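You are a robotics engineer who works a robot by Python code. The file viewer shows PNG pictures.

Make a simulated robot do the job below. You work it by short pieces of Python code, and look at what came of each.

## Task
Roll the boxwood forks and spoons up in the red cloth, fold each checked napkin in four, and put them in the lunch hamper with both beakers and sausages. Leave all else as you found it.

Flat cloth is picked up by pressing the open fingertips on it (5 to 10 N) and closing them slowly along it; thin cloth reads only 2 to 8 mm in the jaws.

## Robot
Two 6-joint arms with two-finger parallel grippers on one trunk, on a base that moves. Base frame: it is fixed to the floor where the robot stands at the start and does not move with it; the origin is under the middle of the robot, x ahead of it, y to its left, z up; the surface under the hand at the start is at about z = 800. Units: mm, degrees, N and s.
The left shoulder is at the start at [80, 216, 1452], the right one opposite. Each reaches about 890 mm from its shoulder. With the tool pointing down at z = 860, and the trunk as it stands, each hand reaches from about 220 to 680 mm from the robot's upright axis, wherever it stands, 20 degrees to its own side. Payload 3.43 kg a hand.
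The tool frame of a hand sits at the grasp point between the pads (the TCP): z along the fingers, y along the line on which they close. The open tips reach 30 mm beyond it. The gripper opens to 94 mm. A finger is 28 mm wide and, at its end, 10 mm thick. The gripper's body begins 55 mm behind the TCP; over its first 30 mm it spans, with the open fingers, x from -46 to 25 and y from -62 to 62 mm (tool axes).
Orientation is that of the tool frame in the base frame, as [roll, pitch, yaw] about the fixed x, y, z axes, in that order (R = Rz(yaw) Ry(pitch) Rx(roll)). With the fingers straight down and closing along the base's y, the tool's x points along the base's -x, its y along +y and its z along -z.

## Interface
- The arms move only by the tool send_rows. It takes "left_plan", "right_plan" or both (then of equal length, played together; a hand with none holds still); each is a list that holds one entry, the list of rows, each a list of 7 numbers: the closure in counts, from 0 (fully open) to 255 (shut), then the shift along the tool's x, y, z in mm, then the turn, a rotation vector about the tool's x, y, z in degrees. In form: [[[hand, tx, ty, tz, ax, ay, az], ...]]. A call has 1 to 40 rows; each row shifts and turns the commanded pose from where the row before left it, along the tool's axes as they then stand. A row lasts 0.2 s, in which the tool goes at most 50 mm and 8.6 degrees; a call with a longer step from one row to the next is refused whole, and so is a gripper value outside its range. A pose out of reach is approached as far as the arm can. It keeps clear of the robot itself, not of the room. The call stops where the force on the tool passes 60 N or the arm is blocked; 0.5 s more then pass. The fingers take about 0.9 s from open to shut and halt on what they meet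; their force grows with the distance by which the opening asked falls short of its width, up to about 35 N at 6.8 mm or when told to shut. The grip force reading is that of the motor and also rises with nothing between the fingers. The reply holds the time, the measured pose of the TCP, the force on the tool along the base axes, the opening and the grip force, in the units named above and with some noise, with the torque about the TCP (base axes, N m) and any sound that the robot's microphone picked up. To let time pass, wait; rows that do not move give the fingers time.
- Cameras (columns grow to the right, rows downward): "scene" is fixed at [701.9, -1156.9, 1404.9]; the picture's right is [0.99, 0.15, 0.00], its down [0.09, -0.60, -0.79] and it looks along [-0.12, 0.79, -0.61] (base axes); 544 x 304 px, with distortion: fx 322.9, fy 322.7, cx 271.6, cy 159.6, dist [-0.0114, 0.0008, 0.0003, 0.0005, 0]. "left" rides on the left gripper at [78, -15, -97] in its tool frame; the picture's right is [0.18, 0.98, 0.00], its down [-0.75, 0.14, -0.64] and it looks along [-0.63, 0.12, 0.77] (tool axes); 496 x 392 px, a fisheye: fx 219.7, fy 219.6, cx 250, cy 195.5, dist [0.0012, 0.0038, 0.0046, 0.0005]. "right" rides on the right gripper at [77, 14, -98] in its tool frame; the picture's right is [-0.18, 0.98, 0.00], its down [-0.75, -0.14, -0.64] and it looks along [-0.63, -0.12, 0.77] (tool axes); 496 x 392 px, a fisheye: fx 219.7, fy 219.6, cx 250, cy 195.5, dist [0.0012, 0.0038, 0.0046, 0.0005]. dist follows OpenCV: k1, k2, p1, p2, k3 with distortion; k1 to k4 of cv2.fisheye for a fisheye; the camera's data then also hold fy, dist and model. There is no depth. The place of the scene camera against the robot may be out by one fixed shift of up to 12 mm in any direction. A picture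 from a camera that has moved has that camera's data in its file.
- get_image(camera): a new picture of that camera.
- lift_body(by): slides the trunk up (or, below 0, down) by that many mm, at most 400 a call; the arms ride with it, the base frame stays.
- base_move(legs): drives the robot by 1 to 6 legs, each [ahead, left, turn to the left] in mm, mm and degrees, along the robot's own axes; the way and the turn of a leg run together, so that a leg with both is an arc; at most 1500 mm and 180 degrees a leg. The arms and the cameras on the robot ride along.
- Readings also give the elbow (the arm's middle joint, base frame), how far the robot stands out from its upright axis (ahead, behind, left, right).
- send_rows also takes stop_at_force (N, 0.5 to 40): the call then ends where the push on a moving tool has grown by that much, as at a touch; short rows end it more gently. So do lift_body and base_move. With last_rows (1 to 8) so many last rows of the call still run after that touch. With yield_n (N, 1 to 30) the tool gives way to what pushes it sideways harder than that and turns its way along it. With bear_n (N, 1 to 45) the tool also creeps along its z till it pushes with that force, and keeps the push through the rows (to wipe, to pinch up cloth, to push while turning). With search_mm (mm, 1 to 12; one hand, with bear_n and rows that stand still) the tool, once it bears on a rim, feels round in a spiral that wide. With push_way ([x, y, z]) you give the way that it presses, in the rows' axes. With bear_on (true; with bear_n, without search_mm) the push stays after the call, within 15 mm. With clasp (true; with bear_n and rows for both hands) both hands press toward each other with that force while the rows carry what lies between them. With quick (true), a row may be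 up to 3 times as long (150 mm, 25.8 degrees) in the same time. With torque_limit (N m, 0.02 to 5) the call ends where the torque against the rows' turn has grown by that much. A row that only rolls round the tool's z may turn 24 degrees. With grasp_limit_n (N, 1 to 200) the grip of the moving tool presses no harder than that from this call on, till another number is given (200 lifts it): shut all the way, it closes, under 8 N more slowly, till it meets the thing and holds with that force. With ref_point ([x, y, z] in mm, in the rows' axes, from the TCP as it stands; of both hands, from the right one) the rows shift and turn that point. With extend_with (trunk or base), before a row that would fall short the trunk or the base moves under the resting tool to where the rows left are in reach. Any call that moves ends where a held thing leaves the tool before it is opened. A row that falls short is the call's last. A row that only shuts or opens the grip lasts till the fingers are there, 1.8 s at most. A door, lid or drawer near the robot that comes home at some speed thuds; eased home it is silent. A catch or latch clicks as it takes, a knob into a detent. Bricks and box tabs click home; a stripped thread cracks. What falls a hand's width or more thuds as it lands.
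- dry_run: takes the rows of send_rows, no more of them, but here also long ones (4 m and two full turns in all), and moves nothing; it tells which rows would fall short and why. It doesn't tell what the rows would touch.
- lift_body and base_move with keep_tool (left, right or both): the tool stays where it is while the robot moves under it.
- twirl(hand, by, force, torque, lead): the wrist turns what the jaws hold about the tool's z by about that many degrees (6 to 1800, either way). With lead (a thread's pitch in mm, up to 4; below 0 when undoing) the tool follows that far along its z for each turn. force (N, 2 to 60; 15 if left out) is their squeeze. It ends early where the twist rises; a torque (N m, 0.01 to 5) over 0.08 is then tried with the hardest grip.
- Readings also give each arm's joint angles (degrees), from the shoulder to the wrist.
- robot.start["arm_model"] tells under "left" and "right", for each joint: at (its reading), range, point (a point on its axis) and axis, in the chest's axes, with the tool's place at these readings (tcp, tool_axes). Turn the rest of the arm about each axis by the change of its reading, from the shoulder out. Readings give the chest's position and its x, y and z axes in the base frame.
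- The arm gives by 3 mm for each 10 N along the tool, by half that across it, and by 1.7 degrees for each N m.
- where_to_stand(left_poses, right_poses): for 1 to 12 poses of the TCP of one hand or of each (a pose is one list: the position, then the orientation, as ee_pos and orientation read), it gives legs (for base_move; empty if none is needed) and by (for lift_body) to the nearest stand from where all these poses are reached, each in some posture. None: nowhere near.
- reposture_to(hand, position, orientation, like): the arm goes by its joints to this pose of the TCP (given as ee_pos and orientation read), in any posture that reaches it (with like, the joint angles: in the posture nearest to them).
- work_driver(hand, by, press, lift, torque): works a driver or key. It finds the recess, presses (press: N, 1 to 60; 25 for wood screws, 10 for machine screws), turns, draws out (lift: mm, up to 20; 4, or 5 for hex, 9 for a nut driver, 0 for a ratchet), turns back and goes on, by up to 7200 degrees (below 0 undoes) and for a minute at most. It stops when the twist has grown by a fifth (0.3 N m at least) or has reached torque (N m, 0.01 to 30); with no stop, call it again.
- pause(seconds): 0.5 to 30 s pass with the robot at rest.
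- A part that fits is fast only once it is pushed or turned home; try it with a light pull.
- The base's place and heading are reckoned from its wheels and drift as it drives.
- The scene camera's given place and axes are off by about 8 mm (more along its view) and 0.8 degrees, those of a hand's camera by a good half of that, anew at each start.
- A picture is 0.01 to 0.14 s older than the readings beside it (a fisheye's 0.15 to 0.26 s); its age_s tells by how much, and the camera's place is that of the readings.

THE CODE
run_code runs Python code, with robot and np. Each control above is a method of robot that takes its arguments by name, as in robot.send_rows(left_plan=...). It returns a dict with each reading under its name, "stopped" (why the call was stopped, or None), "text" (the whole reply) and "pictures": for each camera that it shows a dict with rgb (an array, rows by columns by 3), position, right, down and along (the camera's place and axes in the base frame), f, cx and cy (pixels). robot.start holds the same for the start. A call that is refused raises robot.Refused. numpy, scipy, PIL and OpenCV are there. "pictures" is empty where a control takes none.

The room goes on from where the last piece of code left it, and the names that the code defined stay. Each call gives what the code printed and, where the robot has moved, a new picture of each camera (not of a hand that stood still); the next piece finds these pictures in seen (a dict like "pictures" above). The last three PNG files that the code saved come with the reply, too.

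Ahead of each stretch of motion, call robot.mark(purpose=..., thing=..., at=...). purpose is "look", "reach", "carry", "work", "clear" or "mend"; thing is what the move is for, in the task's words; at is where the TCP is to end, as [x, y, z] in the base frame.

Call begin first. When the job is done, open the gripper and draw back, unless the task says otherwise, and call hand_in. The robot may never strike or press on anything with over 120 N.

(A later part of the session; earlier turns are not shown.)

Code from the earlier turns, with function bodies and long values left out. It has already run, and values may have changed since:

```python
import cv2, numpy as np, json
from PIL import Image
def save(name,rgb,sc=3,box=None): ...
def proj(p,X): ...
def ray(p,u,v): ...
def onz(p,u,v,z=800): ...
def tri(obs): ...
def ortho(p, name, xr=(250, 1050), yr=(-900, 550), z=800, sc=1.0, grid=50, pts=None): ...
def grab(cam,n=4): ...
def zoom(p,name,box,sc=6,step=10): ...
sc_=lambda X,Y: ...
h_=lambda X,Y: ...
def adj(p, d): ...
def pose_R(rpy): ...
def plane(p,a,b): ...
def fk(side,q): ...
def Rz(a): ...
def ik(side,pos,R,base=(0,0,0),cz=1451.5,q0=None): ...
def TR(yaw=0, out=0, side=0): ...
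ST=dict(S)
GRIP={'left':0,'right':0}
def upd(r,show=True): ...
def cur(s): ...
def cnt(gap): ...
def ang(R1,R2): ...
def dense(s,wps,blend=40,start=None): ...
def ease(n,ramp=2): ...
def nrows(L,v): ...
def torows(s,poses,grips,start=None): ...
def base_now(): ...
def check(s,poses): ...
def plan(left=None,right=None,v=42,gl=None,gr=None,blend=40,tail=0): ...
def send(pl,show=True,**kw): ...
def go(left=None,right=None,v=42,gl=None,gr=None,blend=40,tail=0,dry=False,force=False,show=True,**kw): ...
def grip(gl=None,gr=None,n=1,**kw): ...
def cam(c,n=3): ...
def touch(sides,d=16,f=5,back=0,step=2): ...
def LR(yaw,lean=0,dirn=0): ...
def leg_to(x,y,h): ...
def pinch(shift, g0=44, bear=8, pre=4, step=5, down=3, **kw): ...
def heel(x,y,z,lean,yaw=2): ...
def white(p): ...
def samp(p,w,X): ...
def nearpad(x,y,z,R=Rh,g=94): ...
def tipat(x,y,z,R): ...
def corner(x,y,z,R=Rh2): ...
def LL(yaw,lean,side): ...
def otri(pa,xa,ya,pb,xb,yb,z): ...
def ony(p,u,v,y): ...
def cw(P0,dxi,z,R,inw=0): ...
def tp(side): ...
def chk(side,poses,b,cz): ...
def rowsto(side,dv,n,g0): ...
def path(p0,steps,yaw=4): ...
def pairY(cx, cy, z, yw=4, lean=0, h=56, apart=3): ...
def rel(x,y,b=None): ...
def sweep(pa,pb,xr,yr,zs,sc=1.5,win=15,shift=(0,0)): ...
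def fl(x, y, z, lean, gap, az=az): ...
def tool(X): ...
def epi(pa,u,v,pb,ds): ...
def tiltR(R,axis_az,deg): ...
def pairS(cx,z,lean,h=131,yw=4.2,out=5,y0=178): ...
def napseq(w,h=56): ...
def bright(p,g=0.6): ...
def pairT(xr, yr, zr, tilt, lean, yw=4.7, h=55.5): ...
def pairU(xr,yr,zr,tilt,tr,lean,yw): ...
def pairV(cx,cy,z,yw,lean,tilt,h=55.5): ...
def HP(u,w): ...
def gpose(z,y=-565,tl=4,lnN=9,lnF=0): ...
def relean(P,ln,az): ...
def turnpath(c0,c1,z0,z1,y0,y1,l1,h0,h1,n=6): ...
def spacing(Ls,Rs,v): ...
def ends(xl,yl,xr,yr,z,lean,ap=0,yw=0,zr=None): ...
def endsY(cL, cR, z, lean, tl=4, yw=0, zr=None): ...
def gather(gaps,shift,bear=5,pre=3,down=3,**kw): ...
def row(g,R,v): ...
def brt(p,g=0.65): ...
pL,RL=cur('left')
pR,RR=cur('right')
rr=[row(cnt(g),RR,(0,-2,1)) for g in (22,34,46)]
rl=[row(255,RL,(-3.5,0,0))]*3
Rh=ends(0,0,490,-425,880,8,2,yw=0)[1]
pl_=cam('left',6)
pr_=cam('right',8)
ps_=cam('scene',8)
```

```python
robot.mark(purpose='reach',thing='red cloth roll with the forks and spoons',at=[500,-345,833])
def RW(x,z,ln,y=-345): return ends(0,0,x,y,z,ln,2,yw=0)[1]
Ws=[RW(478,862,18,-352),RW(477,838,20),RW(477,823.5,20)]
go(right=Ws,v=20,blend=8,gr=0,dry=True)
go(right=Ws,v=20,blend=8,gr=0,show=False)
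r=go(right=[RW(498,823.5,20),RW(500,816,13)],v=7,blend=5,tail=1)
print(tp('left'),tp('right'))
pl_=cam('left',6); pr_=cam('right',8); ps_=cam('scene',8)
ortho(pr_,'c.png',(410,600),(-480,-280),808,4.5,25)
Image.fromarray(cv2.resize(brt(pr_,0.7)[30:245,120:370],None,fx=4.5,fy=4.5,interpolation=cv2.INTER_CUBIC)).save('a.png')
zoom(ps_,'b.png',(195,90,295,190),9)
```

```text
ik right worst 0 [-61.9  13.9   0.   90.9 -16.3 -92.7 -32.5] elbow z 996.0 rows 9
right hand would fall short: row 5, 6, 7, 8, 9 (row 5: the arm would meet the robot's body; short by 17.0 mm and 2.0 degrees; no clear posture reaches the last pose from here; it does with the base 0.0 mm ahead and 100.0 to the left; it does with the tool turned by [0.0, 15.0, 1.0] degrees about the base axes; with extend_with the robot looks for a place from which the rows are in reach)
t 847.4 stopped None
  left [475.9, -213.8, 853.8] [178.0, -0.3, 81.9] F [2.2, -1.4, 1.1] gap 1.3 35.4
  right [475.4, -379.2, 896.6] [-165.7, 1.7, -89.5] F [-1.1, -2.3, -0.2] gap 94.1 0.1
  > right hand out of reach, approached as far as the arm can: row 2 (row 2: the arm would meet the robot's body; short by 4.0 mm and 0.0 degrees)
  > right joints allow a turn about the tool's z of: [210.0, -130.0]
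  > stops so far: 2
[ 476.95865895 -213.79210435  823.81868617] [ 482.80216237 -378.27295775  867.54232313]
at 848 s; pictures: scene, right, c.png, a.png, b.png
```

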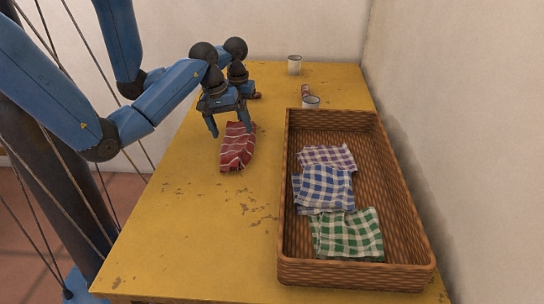

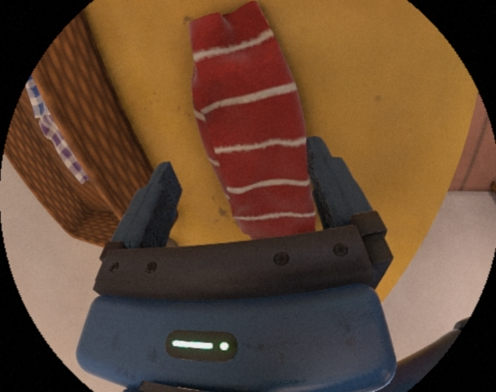

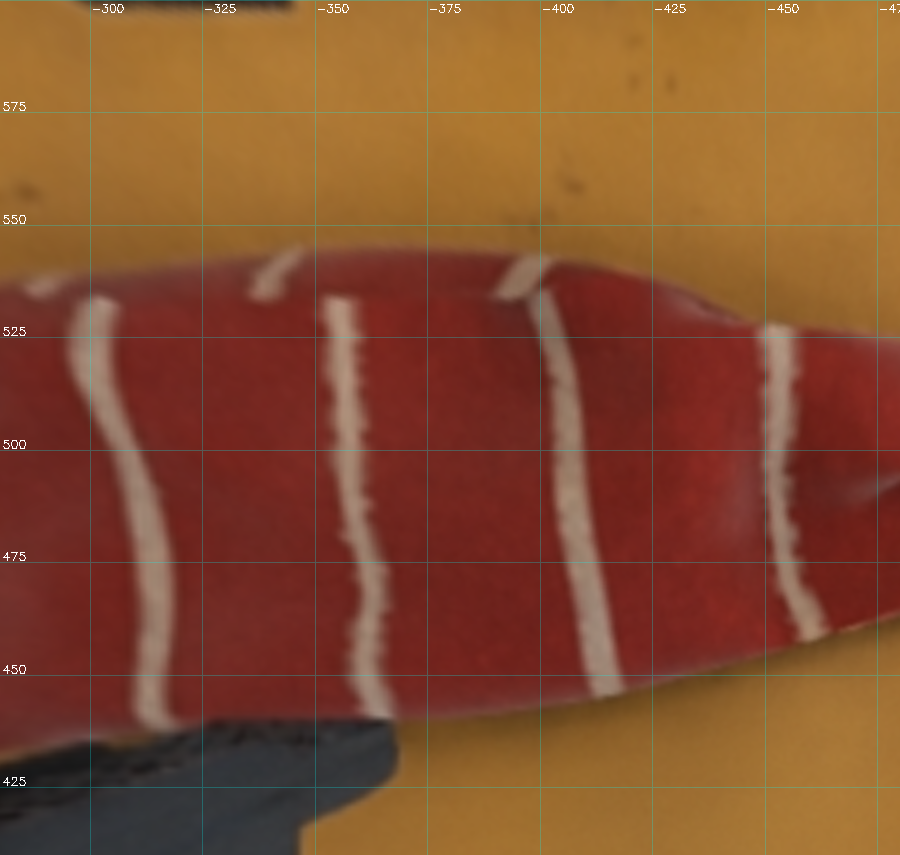

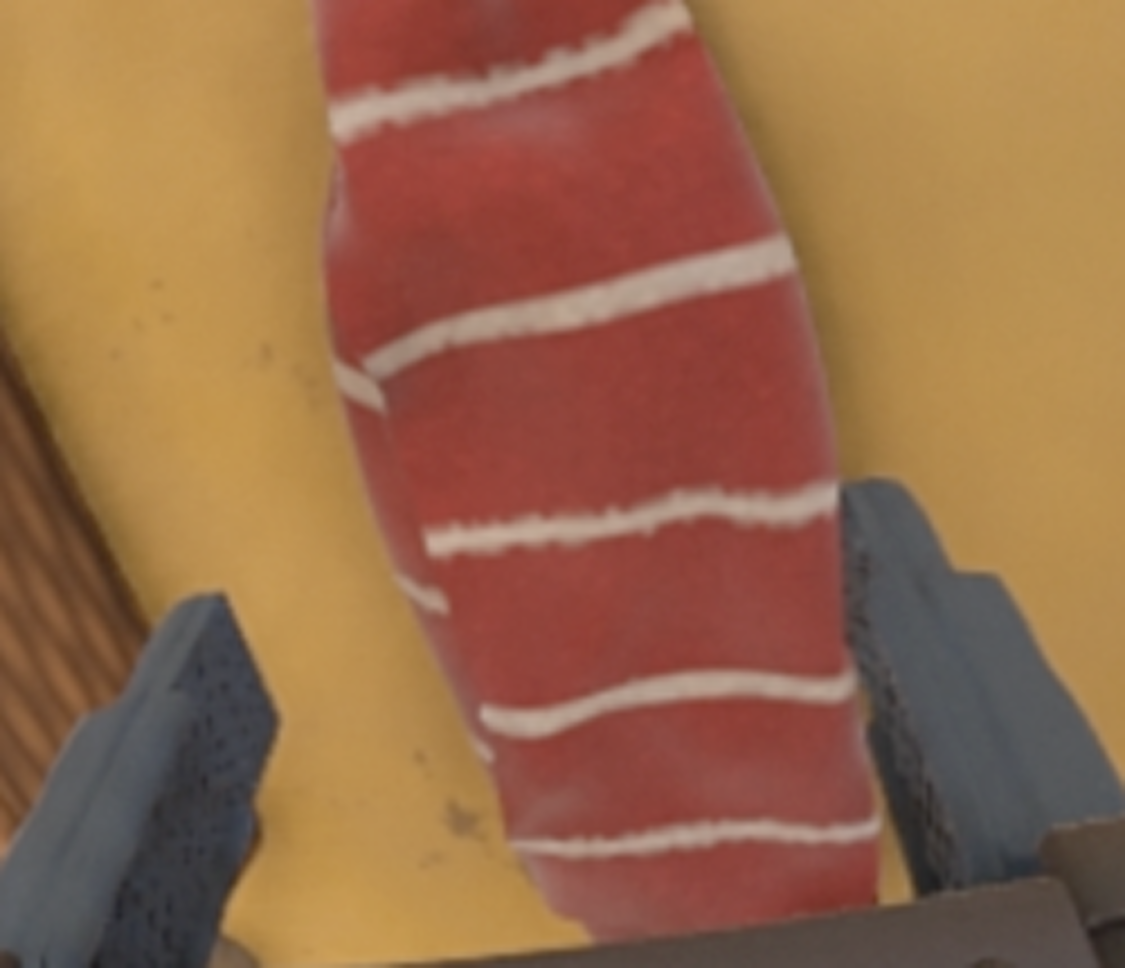

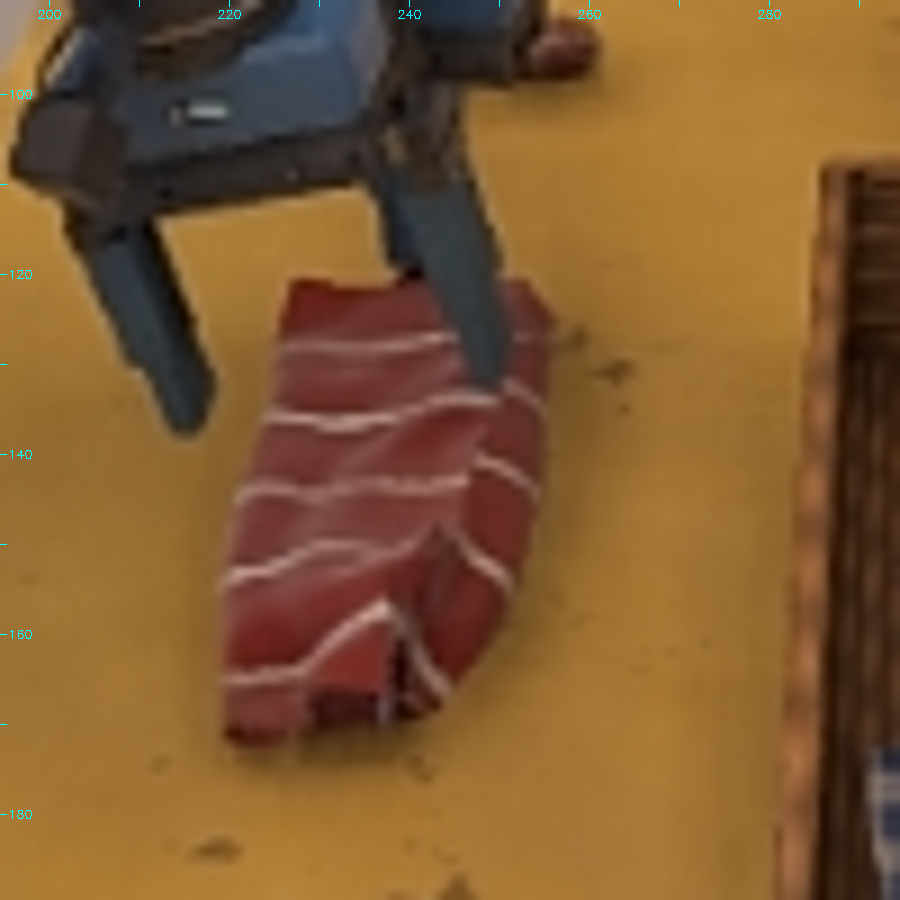

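```python
robot.mark(purpose='reach',thing='red cloth roll with the forks and spoons',at=[500,-345,833])
r=upd(robot.base_move(legs=[leg_to(103,-370,0)],keep_tool='both'))
print(tp('left'),tp('right'),base_now())
Ws=[RW(478,850,19,-350),RW(477,836,20),RW(477,823.5,20)]
go(right=Ws+[RW(498,823.5,20),RW(500,816,13),RW(500,803,0)],v=20,blend=5,gr=0,dry=True)
```

```text
t 851.5 stopped None
  left [476.1, -213.5, 854.2] [178.0, -0.3, 81.9] F [1.7, 0.1, 0.5] gap 1.3 35.1
  right [475.8, -378.8, 896.8] [-165.7, 1.9, -89.3] F [-1.5, -2.1, -0.3] gap 94.1 0.3
  > stops so far: 2
[ 477.15865895 -213.49210435  824.21868617] [ 483.19764218 -377.74570763  867.74551054] ([103.8, -372.3, -0.4], 1341.8)
ik right worst 0 [ -36.9    6.8    0.    99.     1.7 -104.7  -53.1] elbow z 978.0 rows 12
every row is in reach
at 851 s; pictures: scene
```

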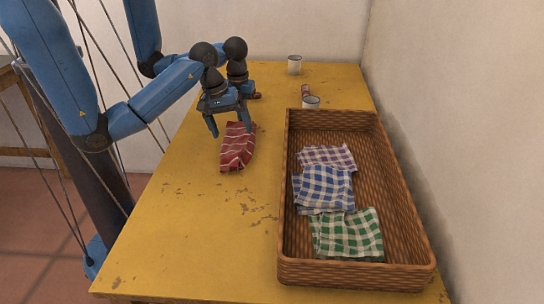

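```python
pr_=cam('right',6)
print([onz(pr_,u,v,808).round() for u,v in [(305,140),(309,181),(208,158)]])
A=ortho(pr_,None,(410,600),(-440,-280),808,4.2,25)
go(right=Ws,v=20,blend=8,gr=0,show=False)
pr_=cam('right',4); B=ortho(pr_,None,(410,600),(-440,-280),808,4.2,25)
Image.fromarray(np.hstack([A,B])).save('c.png')
print(tp('right'),ST['right_wrist_force'])
```

```text
[array([ 441., -363.,  808.]), array([ 438., -315.,  808.]), array([ 545., -345.,  808.])]
[ 477.44876799 -345.37158745  823.68750497] [-1.0, -2.3, 1.7]
at 853 s; pictures: scene, right, c.png
```

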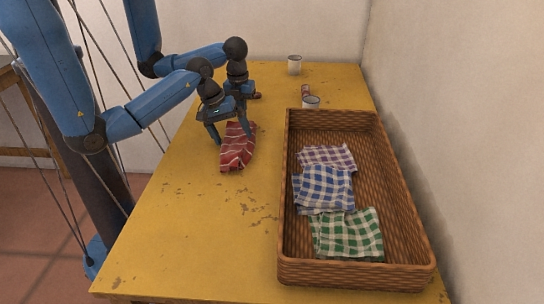

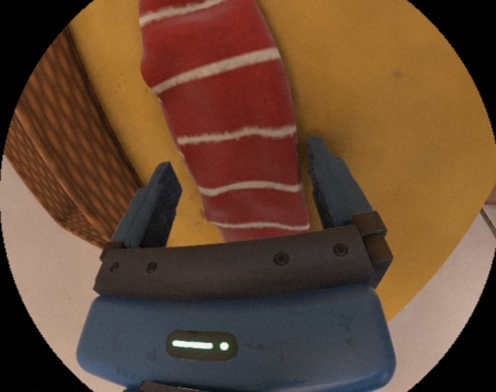

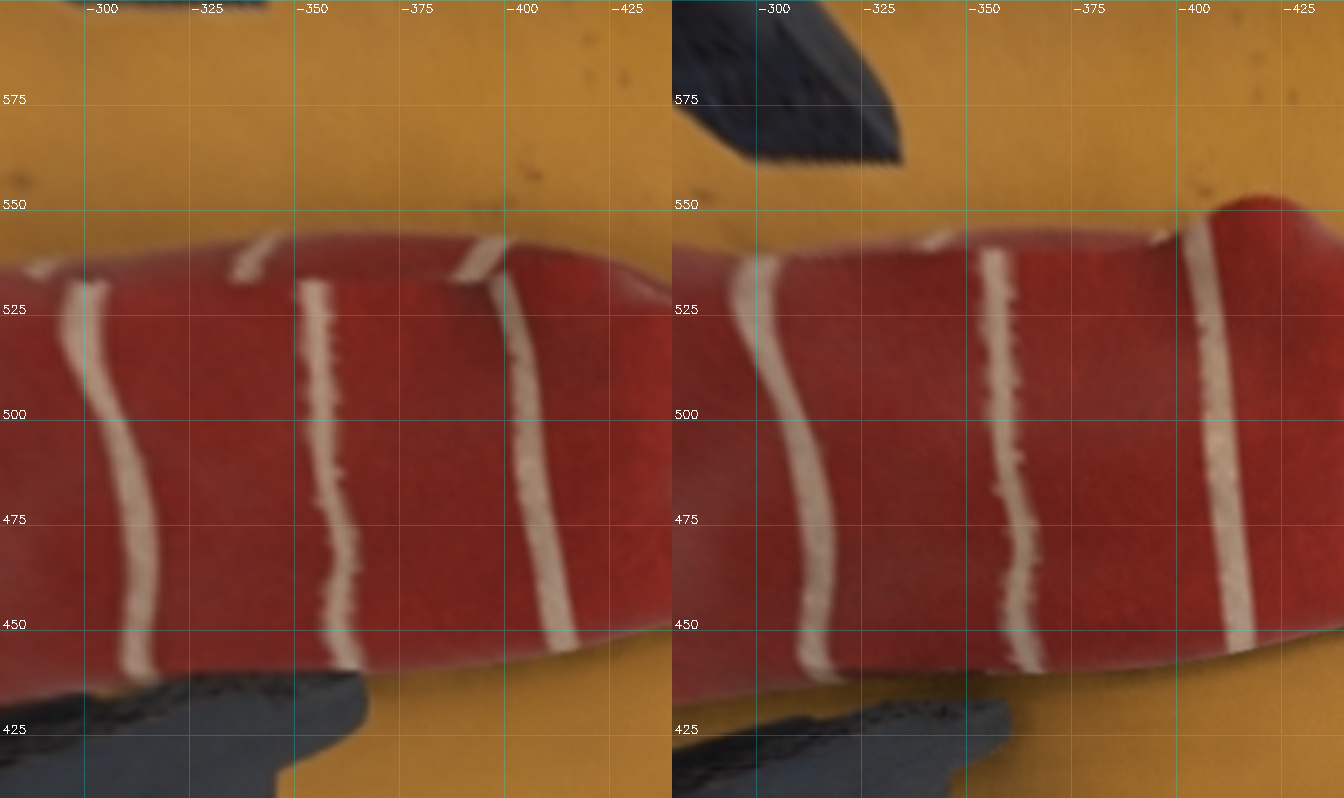

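```python
r=go(right=[RW(499,822.5,20),RW(502,816,13)],v=7,blend=5,tail=1)
print(tp('left'),tp('right'))
pl_=cam('left',6); pr_=cam('right',8); ps_=cam('scene',8)
ortho(pr_,'c.png',(410,600),(-480,-280),808,4.5,25)
Image.fromarray(cv2.resize(brt(pr_,0.7)[0:245,100:370],None,fx=4,fy=4,interpolation=cv2.INTER_CUBIC)).save('a.png')
zoom(ps_,'b.png',(195,90,295,190),9)
```

```text
t 855.4 stopped None
  left [476.0, -213.6, 854.2] [178.0, -0.3, 81.9] F [1.9, 0.2, 0.4] gap 1.3 35.5
  right [494.5, -345.7, 844.8] [-167.0, 2.0, -89.9] F [-1.7, -2.1, 1.1] gap 94.1 0.0
  > right joints allow a turn about the tool's z of: [220.0, -120.0]
  > stops so far: 2
[ 477.05865895 -213.59210435  824.21868617] [ 501.24674085 -344.6680724   815.58670485]
at 855 s; pictures: scene, right, c.png, a.png, b.png
```

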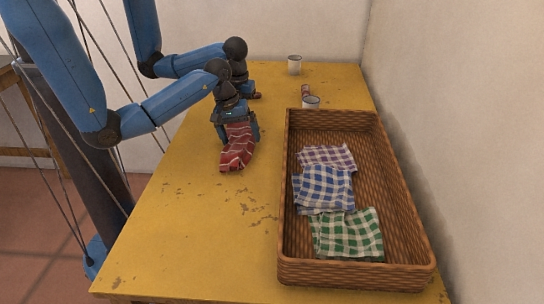

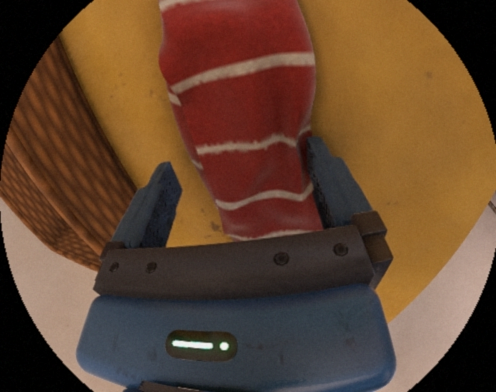

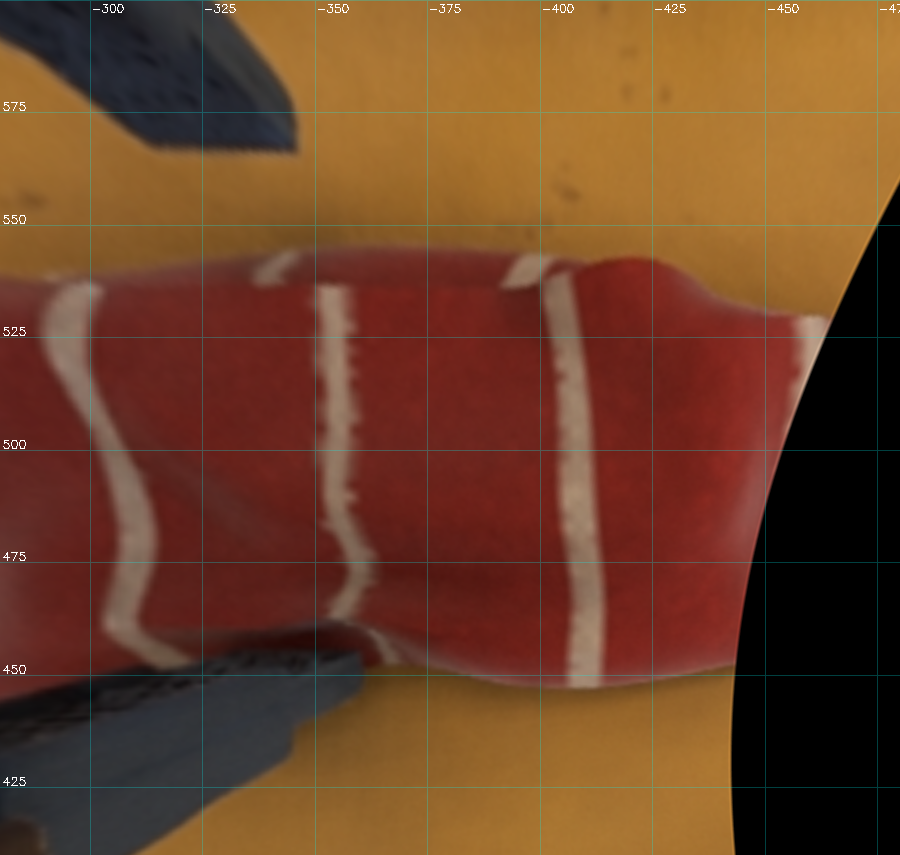

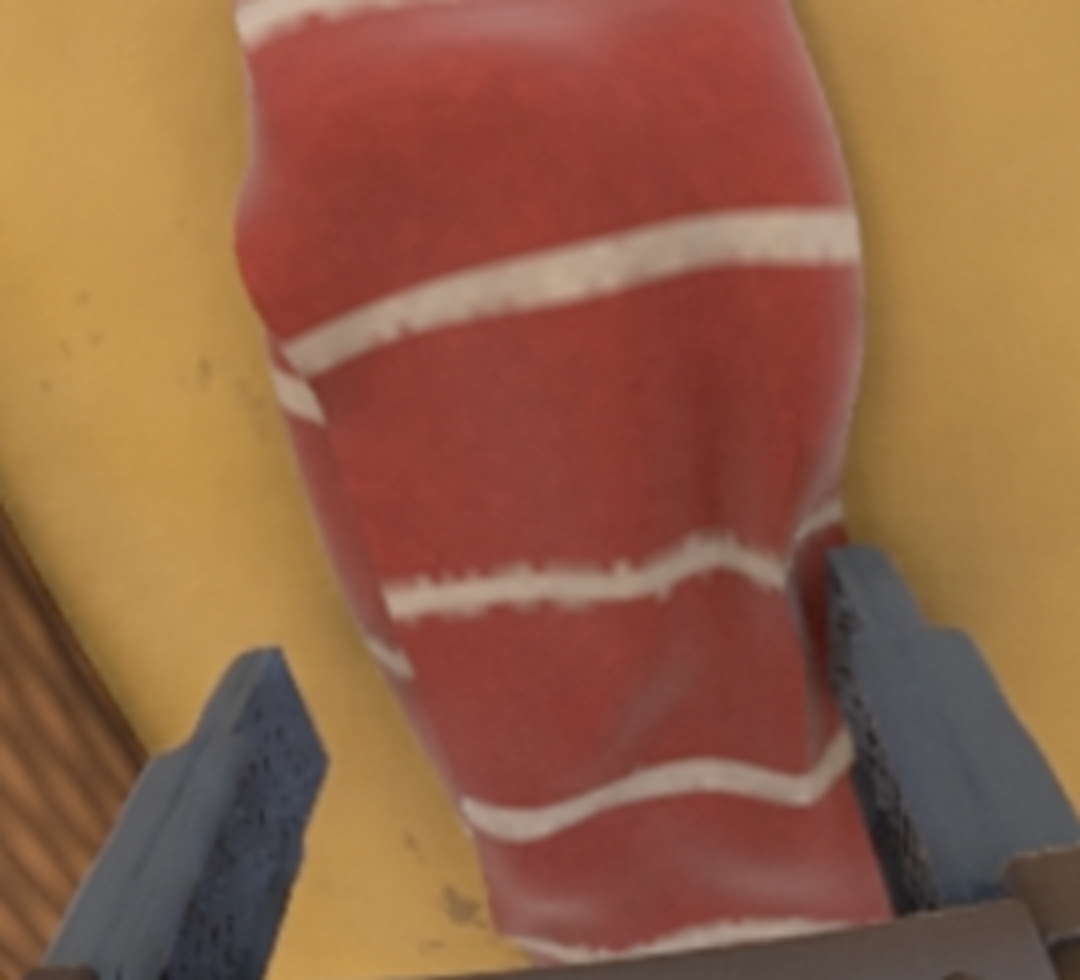

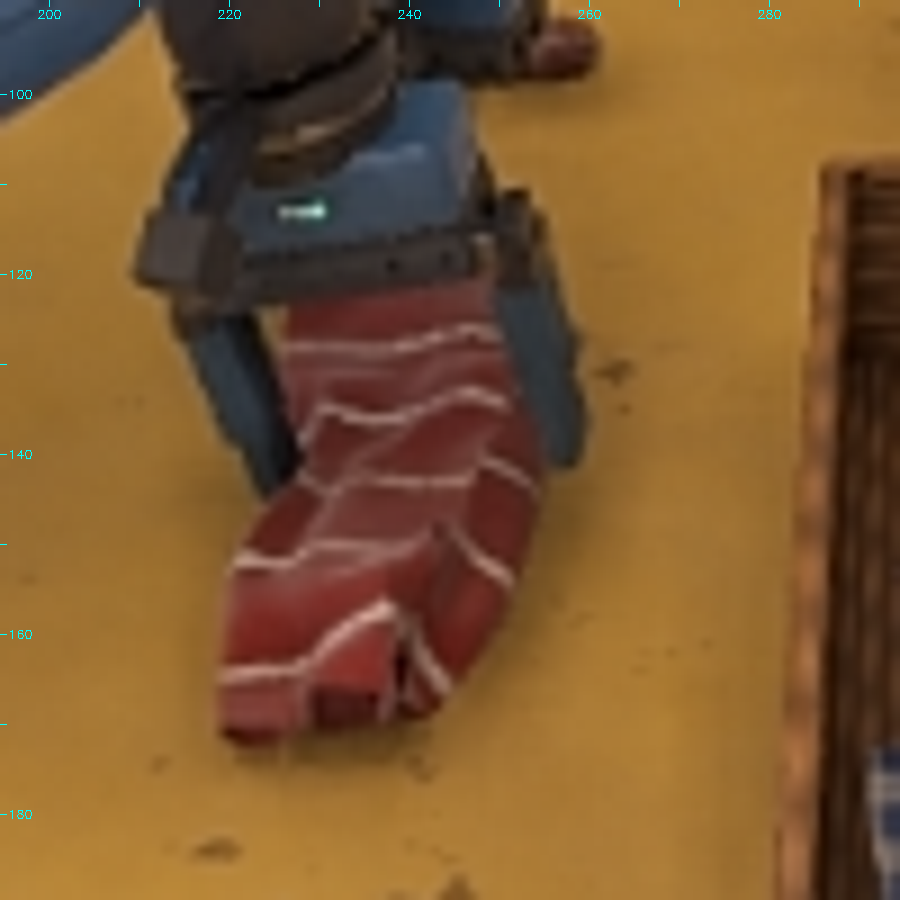

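```python
go(right=[RW(502.5,809,6),RW(502.5,802.5,0)],v=7,blend=4,show=False,tail=1)
print(tp('right'),ST['right_wrist_force'])
pR,RR=cur('right')
rr=[row(cnt(g),RR,(0,0,0)) for g in (86,78,70,62)]
r=send({'right_plan':[rr]},grasp_limit_n=4)
pl_=cam('left',6); pr_=cam('right',8); ps_=cam('scene',8)
Image.fromarray(cv2.resize(brt(pr_,0.7)[0:245,100:370],None,fx=4,fy=4,interpolation=cv2.INTER_CUBIC)).save('a.png')
zoom(ps_,'b.png',(195,90,295,190),9)
```

```text
[ 503.14398581 -344.45320584  803.01832085] [-0.7, -3.0, 2.3]
t 861.8 stopped None
  left [476.1, -213.7, 854.2] [178.0, -0.3, 81.9] F [2.0, 0.2, 0.4] gap 1.3 34.8
  right [503.2, -345.8, 832.8] [180.0, 2.0, -89.7] F [-1.0, -2.4, 2.0] gap 61.1 0.4
  > right joints allow a turn about the tool's z of: [220.0, -110.0]
  > stops so far: 2
at 863 s; pictures: scene, right, a.png, b.png
```

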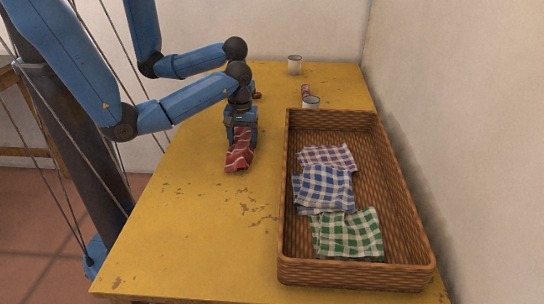

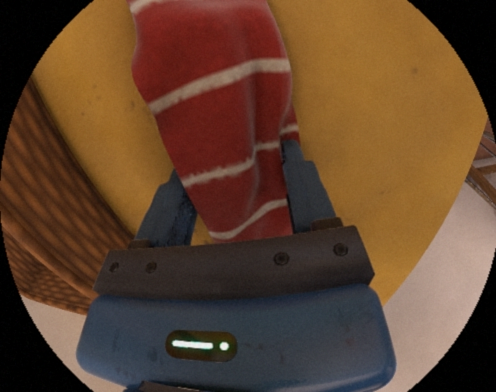

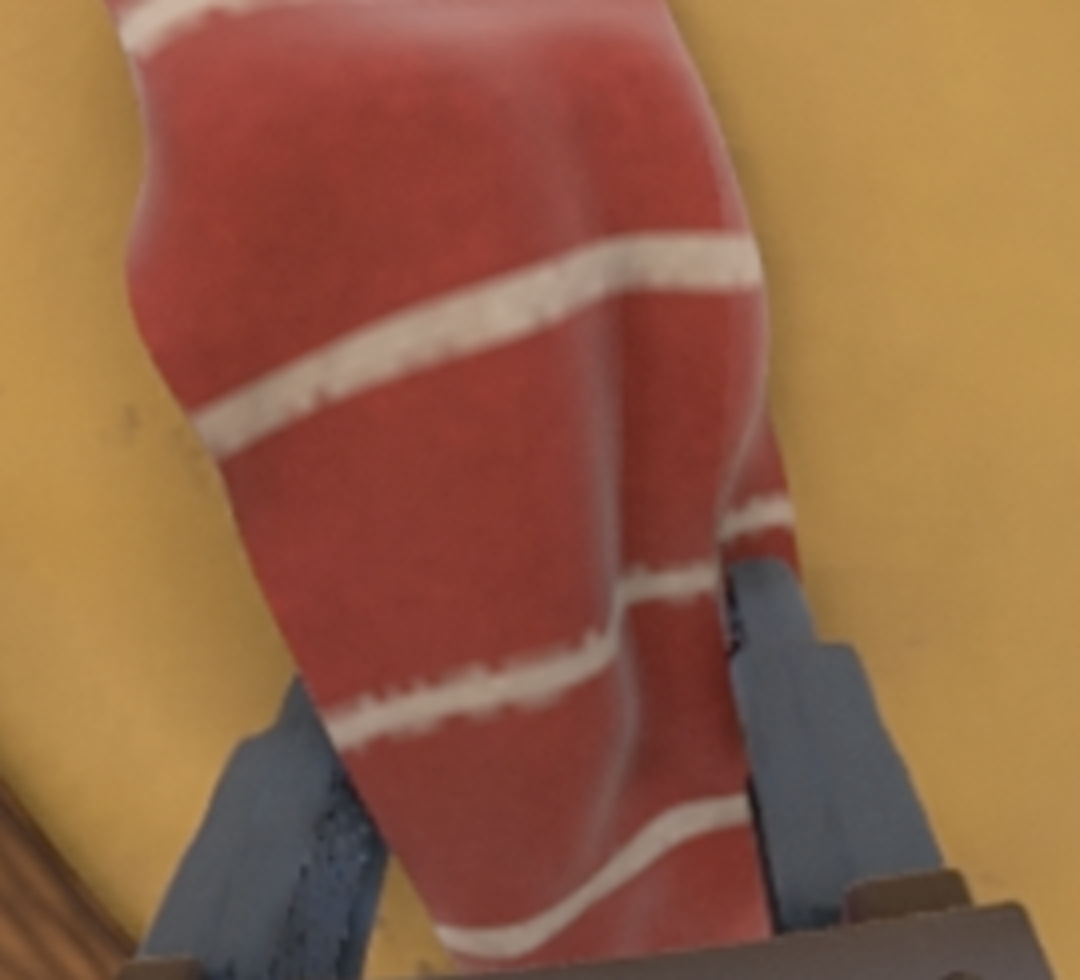

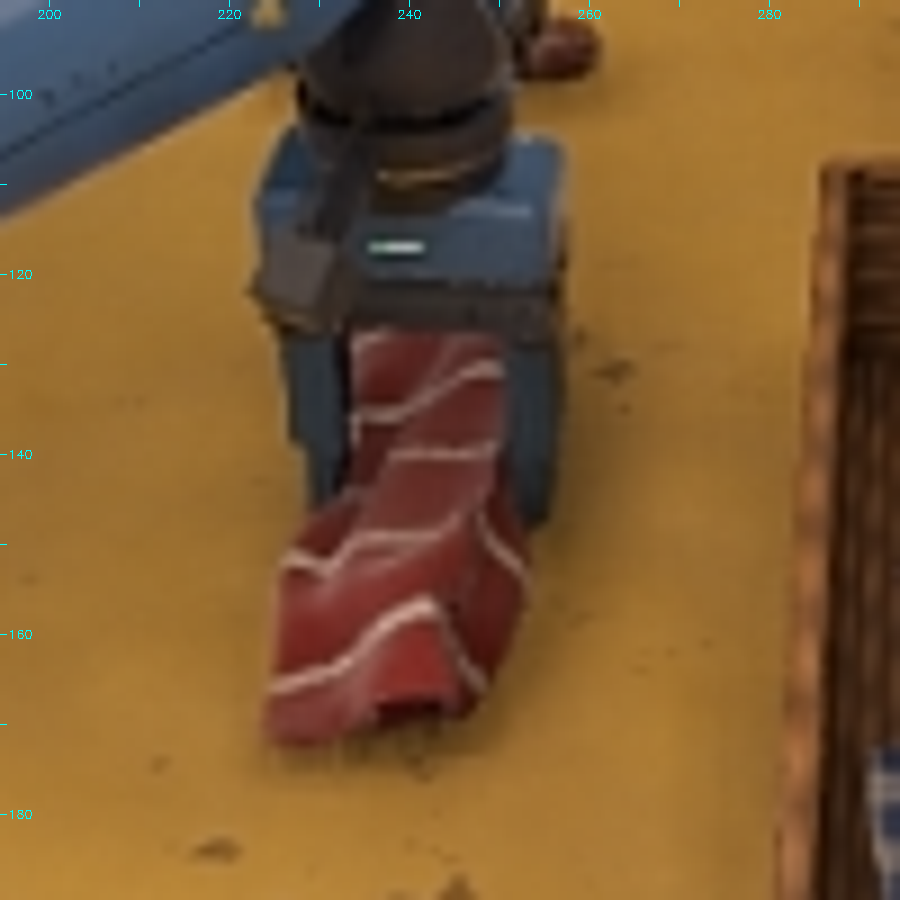

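```python
pR,RR=cur('right')
rr=[row(cnt(g),RR,(0,0,-0.5 if i==0 else 0)) for i,g in enumerate((54,47,40))]
r=send({'right_plan':[rr]},grasp_limit_n=4)
pl_=cam('left',6); pr_=cam('right',8); ps_=cam('scene',8)
Image.fromarray(cv2.resize(brt(pr_,0.7)[0:245,100:370],None,fx=4,fy=4,interpolation=cv2.INTER_CUBIC)).save('a.png')
zoom(ps_,'b.png',(195,90,295,190),9)
Image.fromarray(cv2.resize(brt(pl_,0.7)[100:235,160:360],None,fx=5,fy=5,interpolation=cv2.INTER_CUBIC)).save('c.png')
```

```text
t 864.9 stopped None
  left [476.0, -213.7, 854.2] [178.0, -0.3, 81.9] F [1.7, 0.3, 0.4] gap 1.3 35.4
  right [502.6, -345.8, 832.3] [-180.0, 2.0, -89.6] F [-0.2, -2.8, 2.5] gap 53.8 3.8
  > right joints allow a turn about the tool's z of: [220.0, -110.0]
  > stops so far: 2
at 868 s; pictures: scene, right, a.png, b.png, c.png
```

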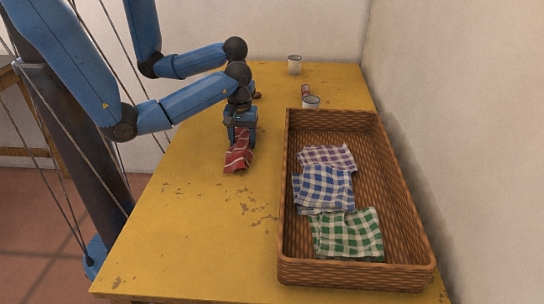

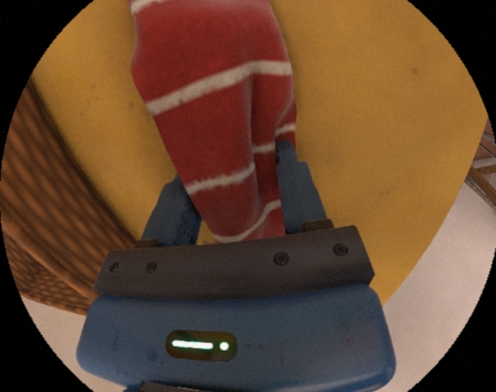

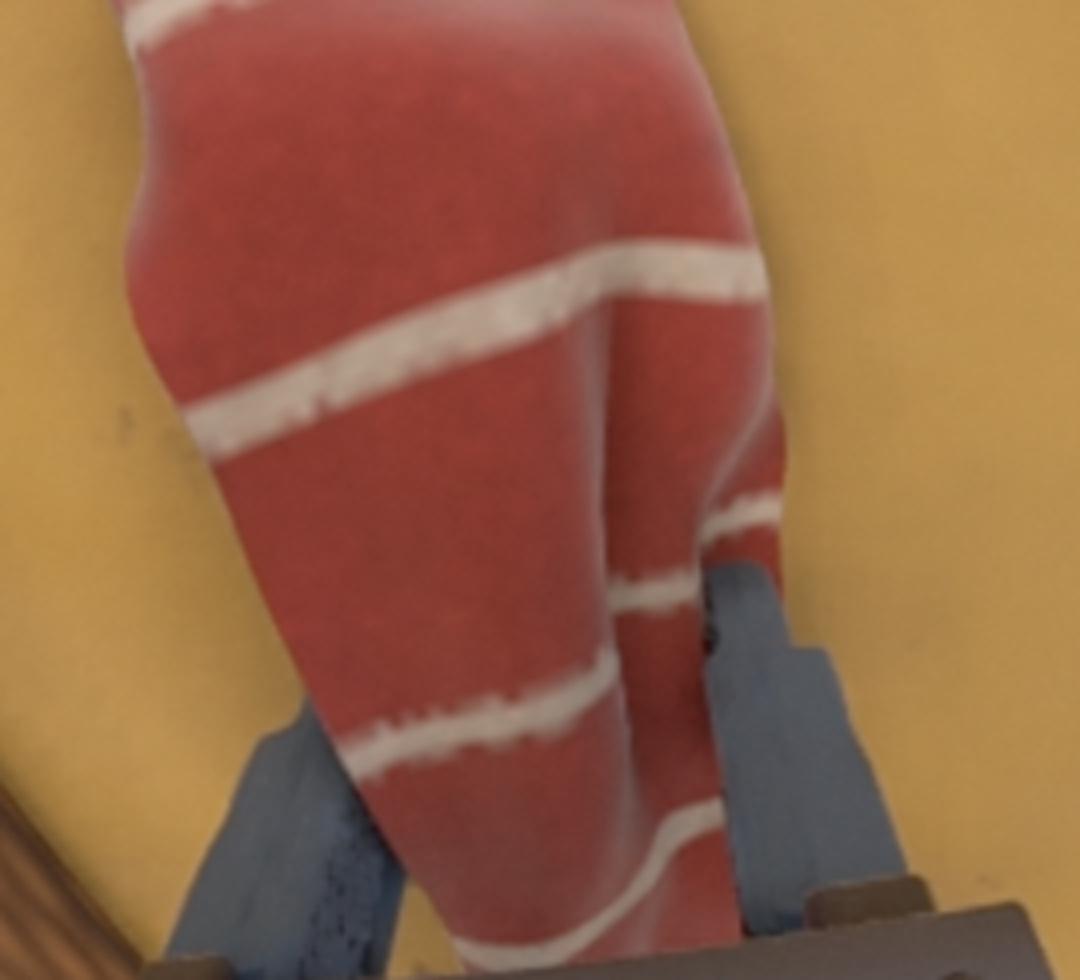

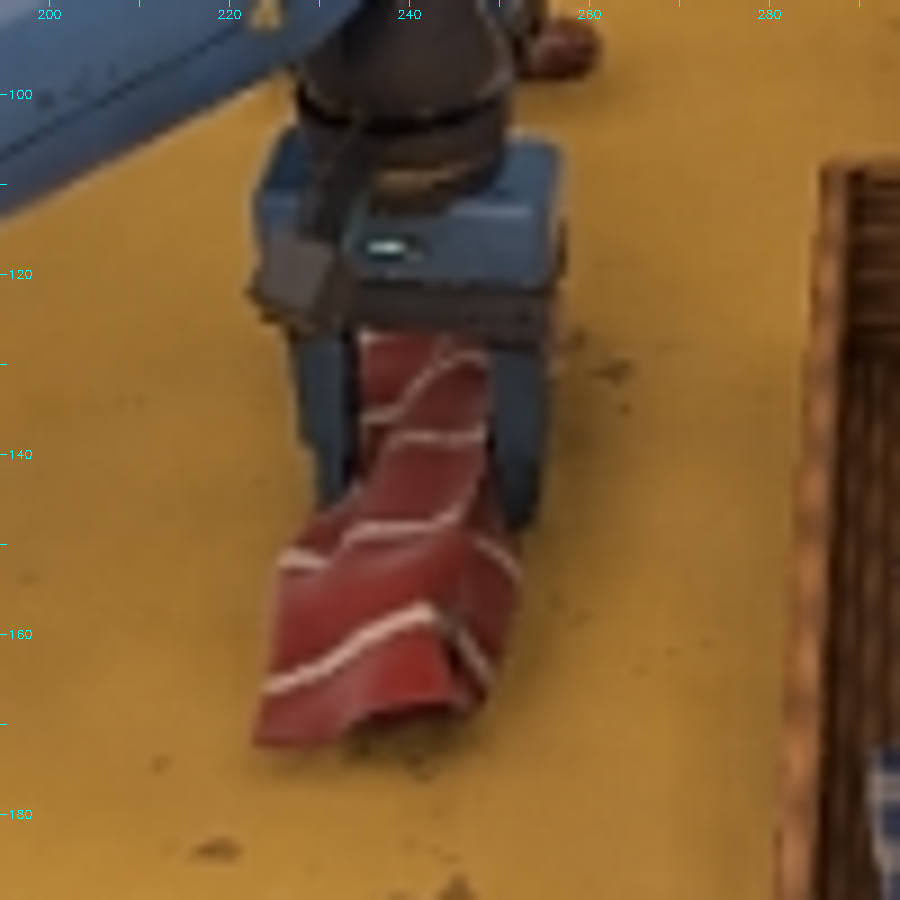

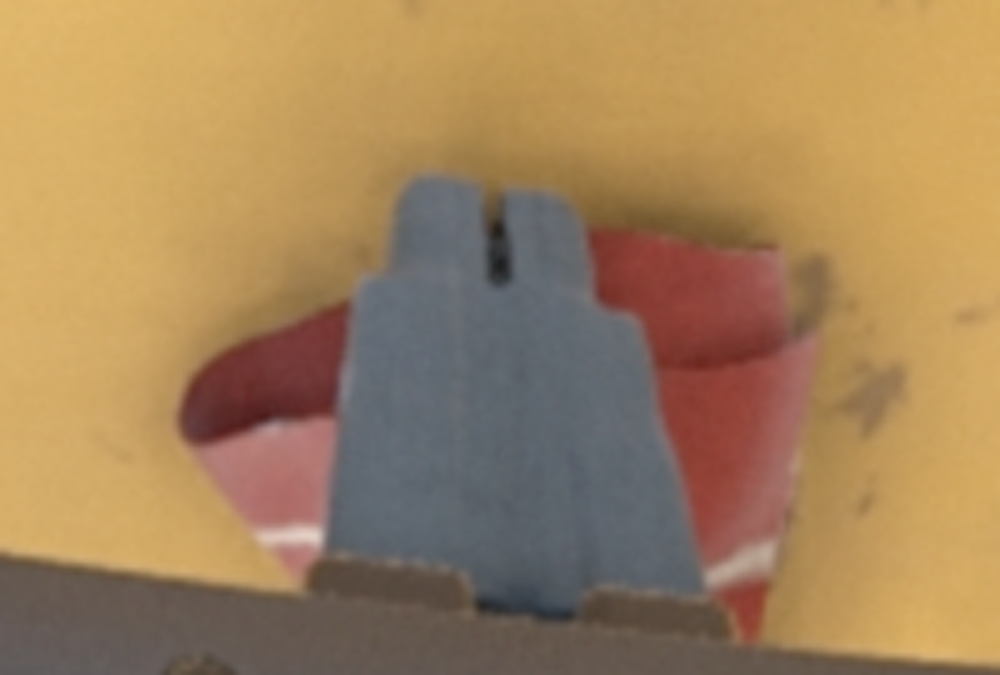

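```python
r=send({'right_plan':[[[255,0,0,0,0,0,0]]*2]},grasp_limit_n=6)
robot.mark(purpose='clear',thing='red cloth roll with the forks and spoons',at=[480,-150,905])
pL,RL=cur('left')
rl=[row(255,RL,(-2,0,-4)),row(255,RL,(-1,0,-3)),row(cnt(16),RL,(0,0,0)),row(cnt(16),RL,(-3,3,0)),row(cnt(20),RL,(-4,12,2)),row(cnt(24),RL,(0,16,10)),row(cnt(30),RL,(0,16,20)),row(cnt(36),RL,(0,8,12))]
r=send({'left_plan':[rl]},grasp_limit_n=200)
print(tp('left'),tp('right'))
pl_=cam('left',6); pr_=cam('right',8); ps_=cam('scene',8)
Image.fromarray(cv2.resize(brt(pr_,0.7)[0:245,100:370],None,fx=4,fy=4,interpolation=cv2.INTER_CUBIC)).save('a.png')
zoom(ps_,'b.png',(195,90,295,190),9)
Image.fromarray(cv2.resize(brt(pl_,0.7)[100:235,160:360],None,fx=5,fy=5,interpolation=cv2.INTER_CUBIC)).save('c.png')
```

```text
t 870.9 stopped None
  left [475.9, -213.6, 854.3] [178.0, -0.3, 81.9] F [1.7, 0.0, 0.3] gap 1.3 35.3
  right [502.5, -345.7, 833.2] [179.9, 2.1, -89.6] F [0.0, -2.9, 3.5] gap 49.9 7.3
  > right joints allow a turn about the tool's z of: [220.0, -110.0]
  > stops so far: 2
t 873.4 stopped None
  left [465.6, -160.5, 887.7] [177.8, -0.4, 81.9] F [0.3, -2.8, -0.3] gap 36.5 0.0
  right [502.5, -345.8, 833.1] [179.9, 2.1, -89.6] F [-0.1, -2.7, 3.2] gap 49.9 6.4
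  > left hand out of reach, approached as far as the arm can: row 8 (row 8: joint 5 at its end (1 is at the shoulder); short by 4.0 mm and 0.0 degrees)
  > left joints allow a turn about the tool's z of: [70.0, -270.0]
  > stops so far: 2
[ 466.76963347 -160.45507114  857.72284305] [ 502.43996686 -344.70108274  803.12019385]
at 875 s; pictures: scene, right, left, a.png, b.png, c.png
```

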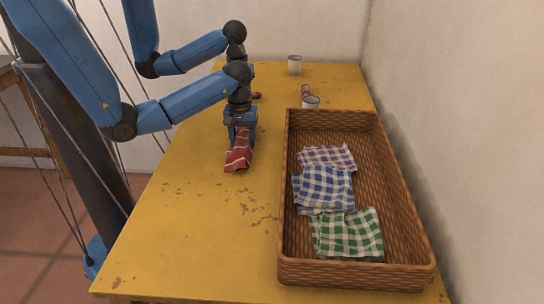

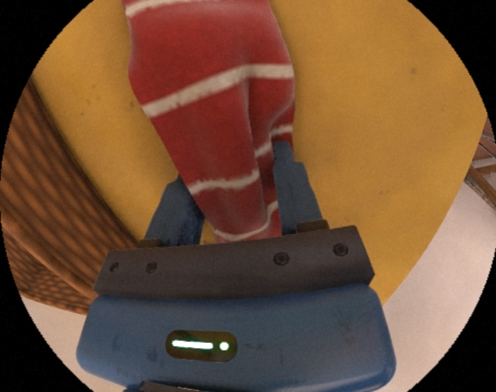

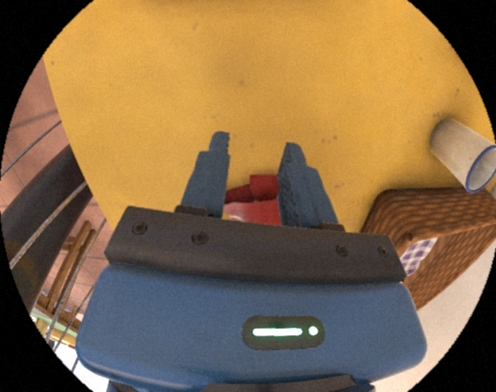

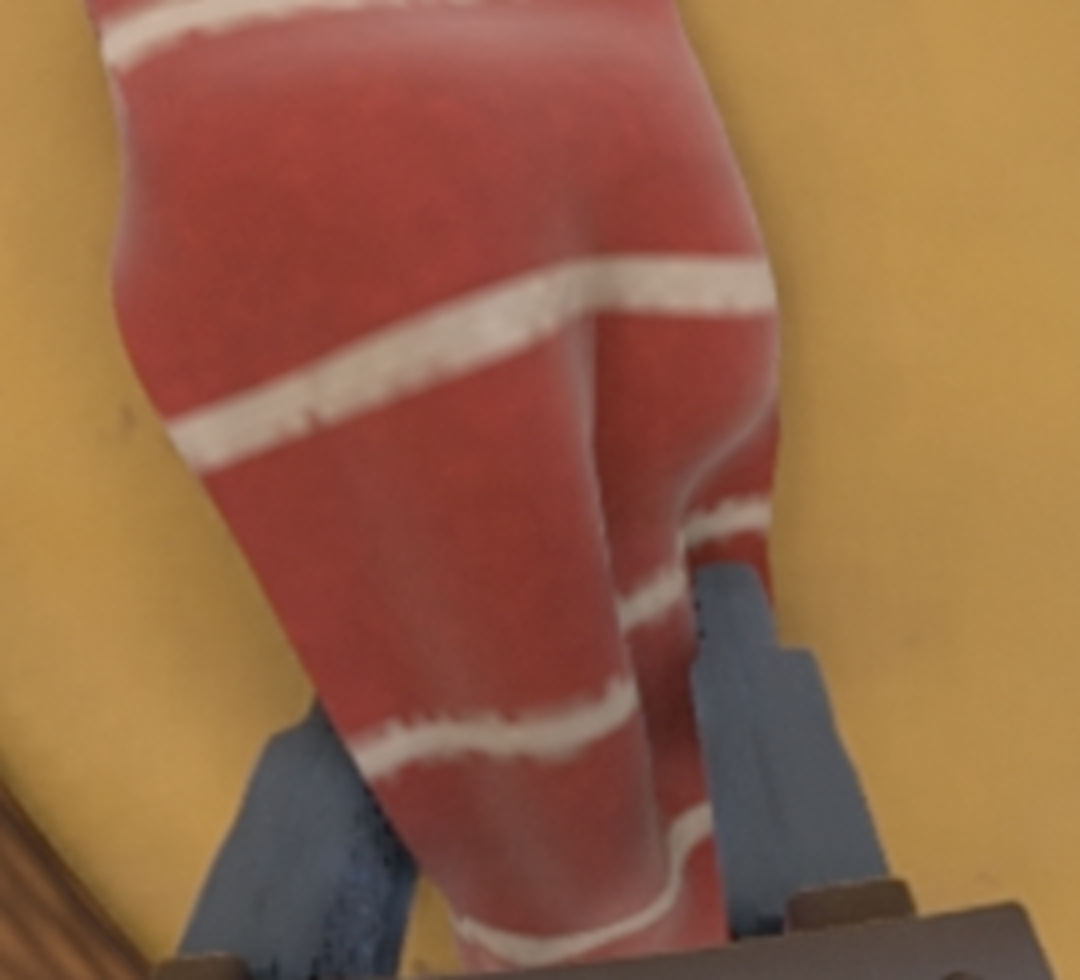

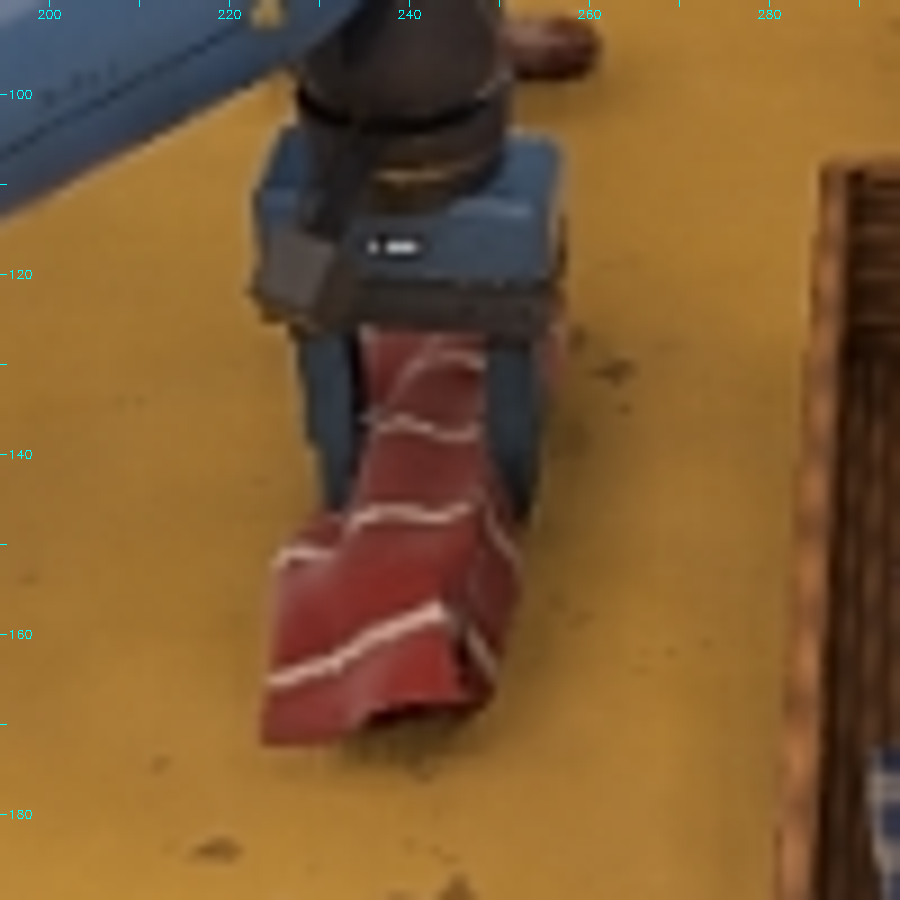

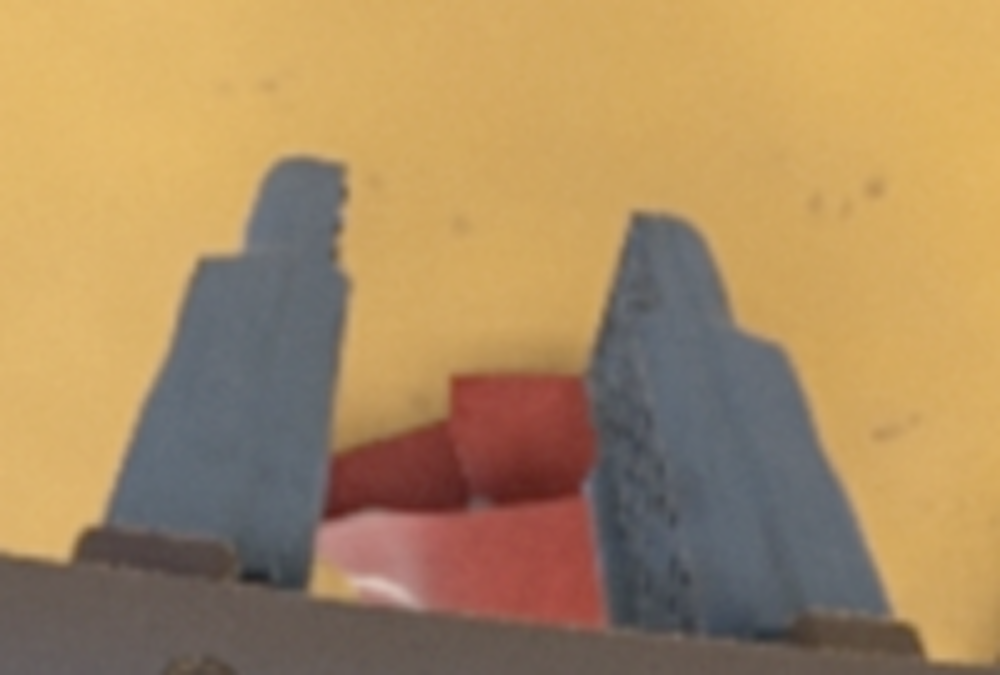

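```python
print(tp('left'),tp('right'),ST['right_finger_gap'],ST['right_finger_force'],GRIP)
robot.mark(purpose='carry',thing='red cloth roll with the forks and spoons',at=[503,-345,866])
pR,RR=cur('right')
r=go(right=[(pR+[0,0,32],RR)],v=6,tail=2)
print(tp('right'))
pl_=cam('left',4); pr_=cam('right',4); ps_=cam('scene',6)
Image.fromarray(cv2.resize(brt(pr_,0.7)[0:245,100:370],None,fx=4,fy=4,interpolation=cv2.INTER_CUBIC)).save('a.png')
zoom(ps_,'b.png',(195,90,295,190),9)
Image.fromarray(cv2.resize(brt(pl_,0.7)[100:235,160:360],None,fx=5,fy=5,interpolation=cv2.INTER_CUBIC)).save('c.png')
```

```text
[ 466.76963347 -160.45507114  857.72284305] [ 502.43996686 -344.70108274  803.12019385] 49.9 6.4 {'left': 157, 'right': 255}
t 877.1 stopped None
  left [465.9, -160.7, 887.5] [177.9, -0.4, 81.9] F [0.3, -2.5, -0.3] gap 36.5 0.0
  right [502.8, -346.1, 864.2] [179.9, 2.0, -89.6] F [-1.1, -3.6, -0.7] gap 49.9 5.8
  > right joints allow a turn about the tool's z of: [220.0, -110.0]
  > stops so far: 2
[ 502.74033216 -345.05340775  834.21832085]
at 878 s; pictures: scene, right, a.png, b.png, c.png
```

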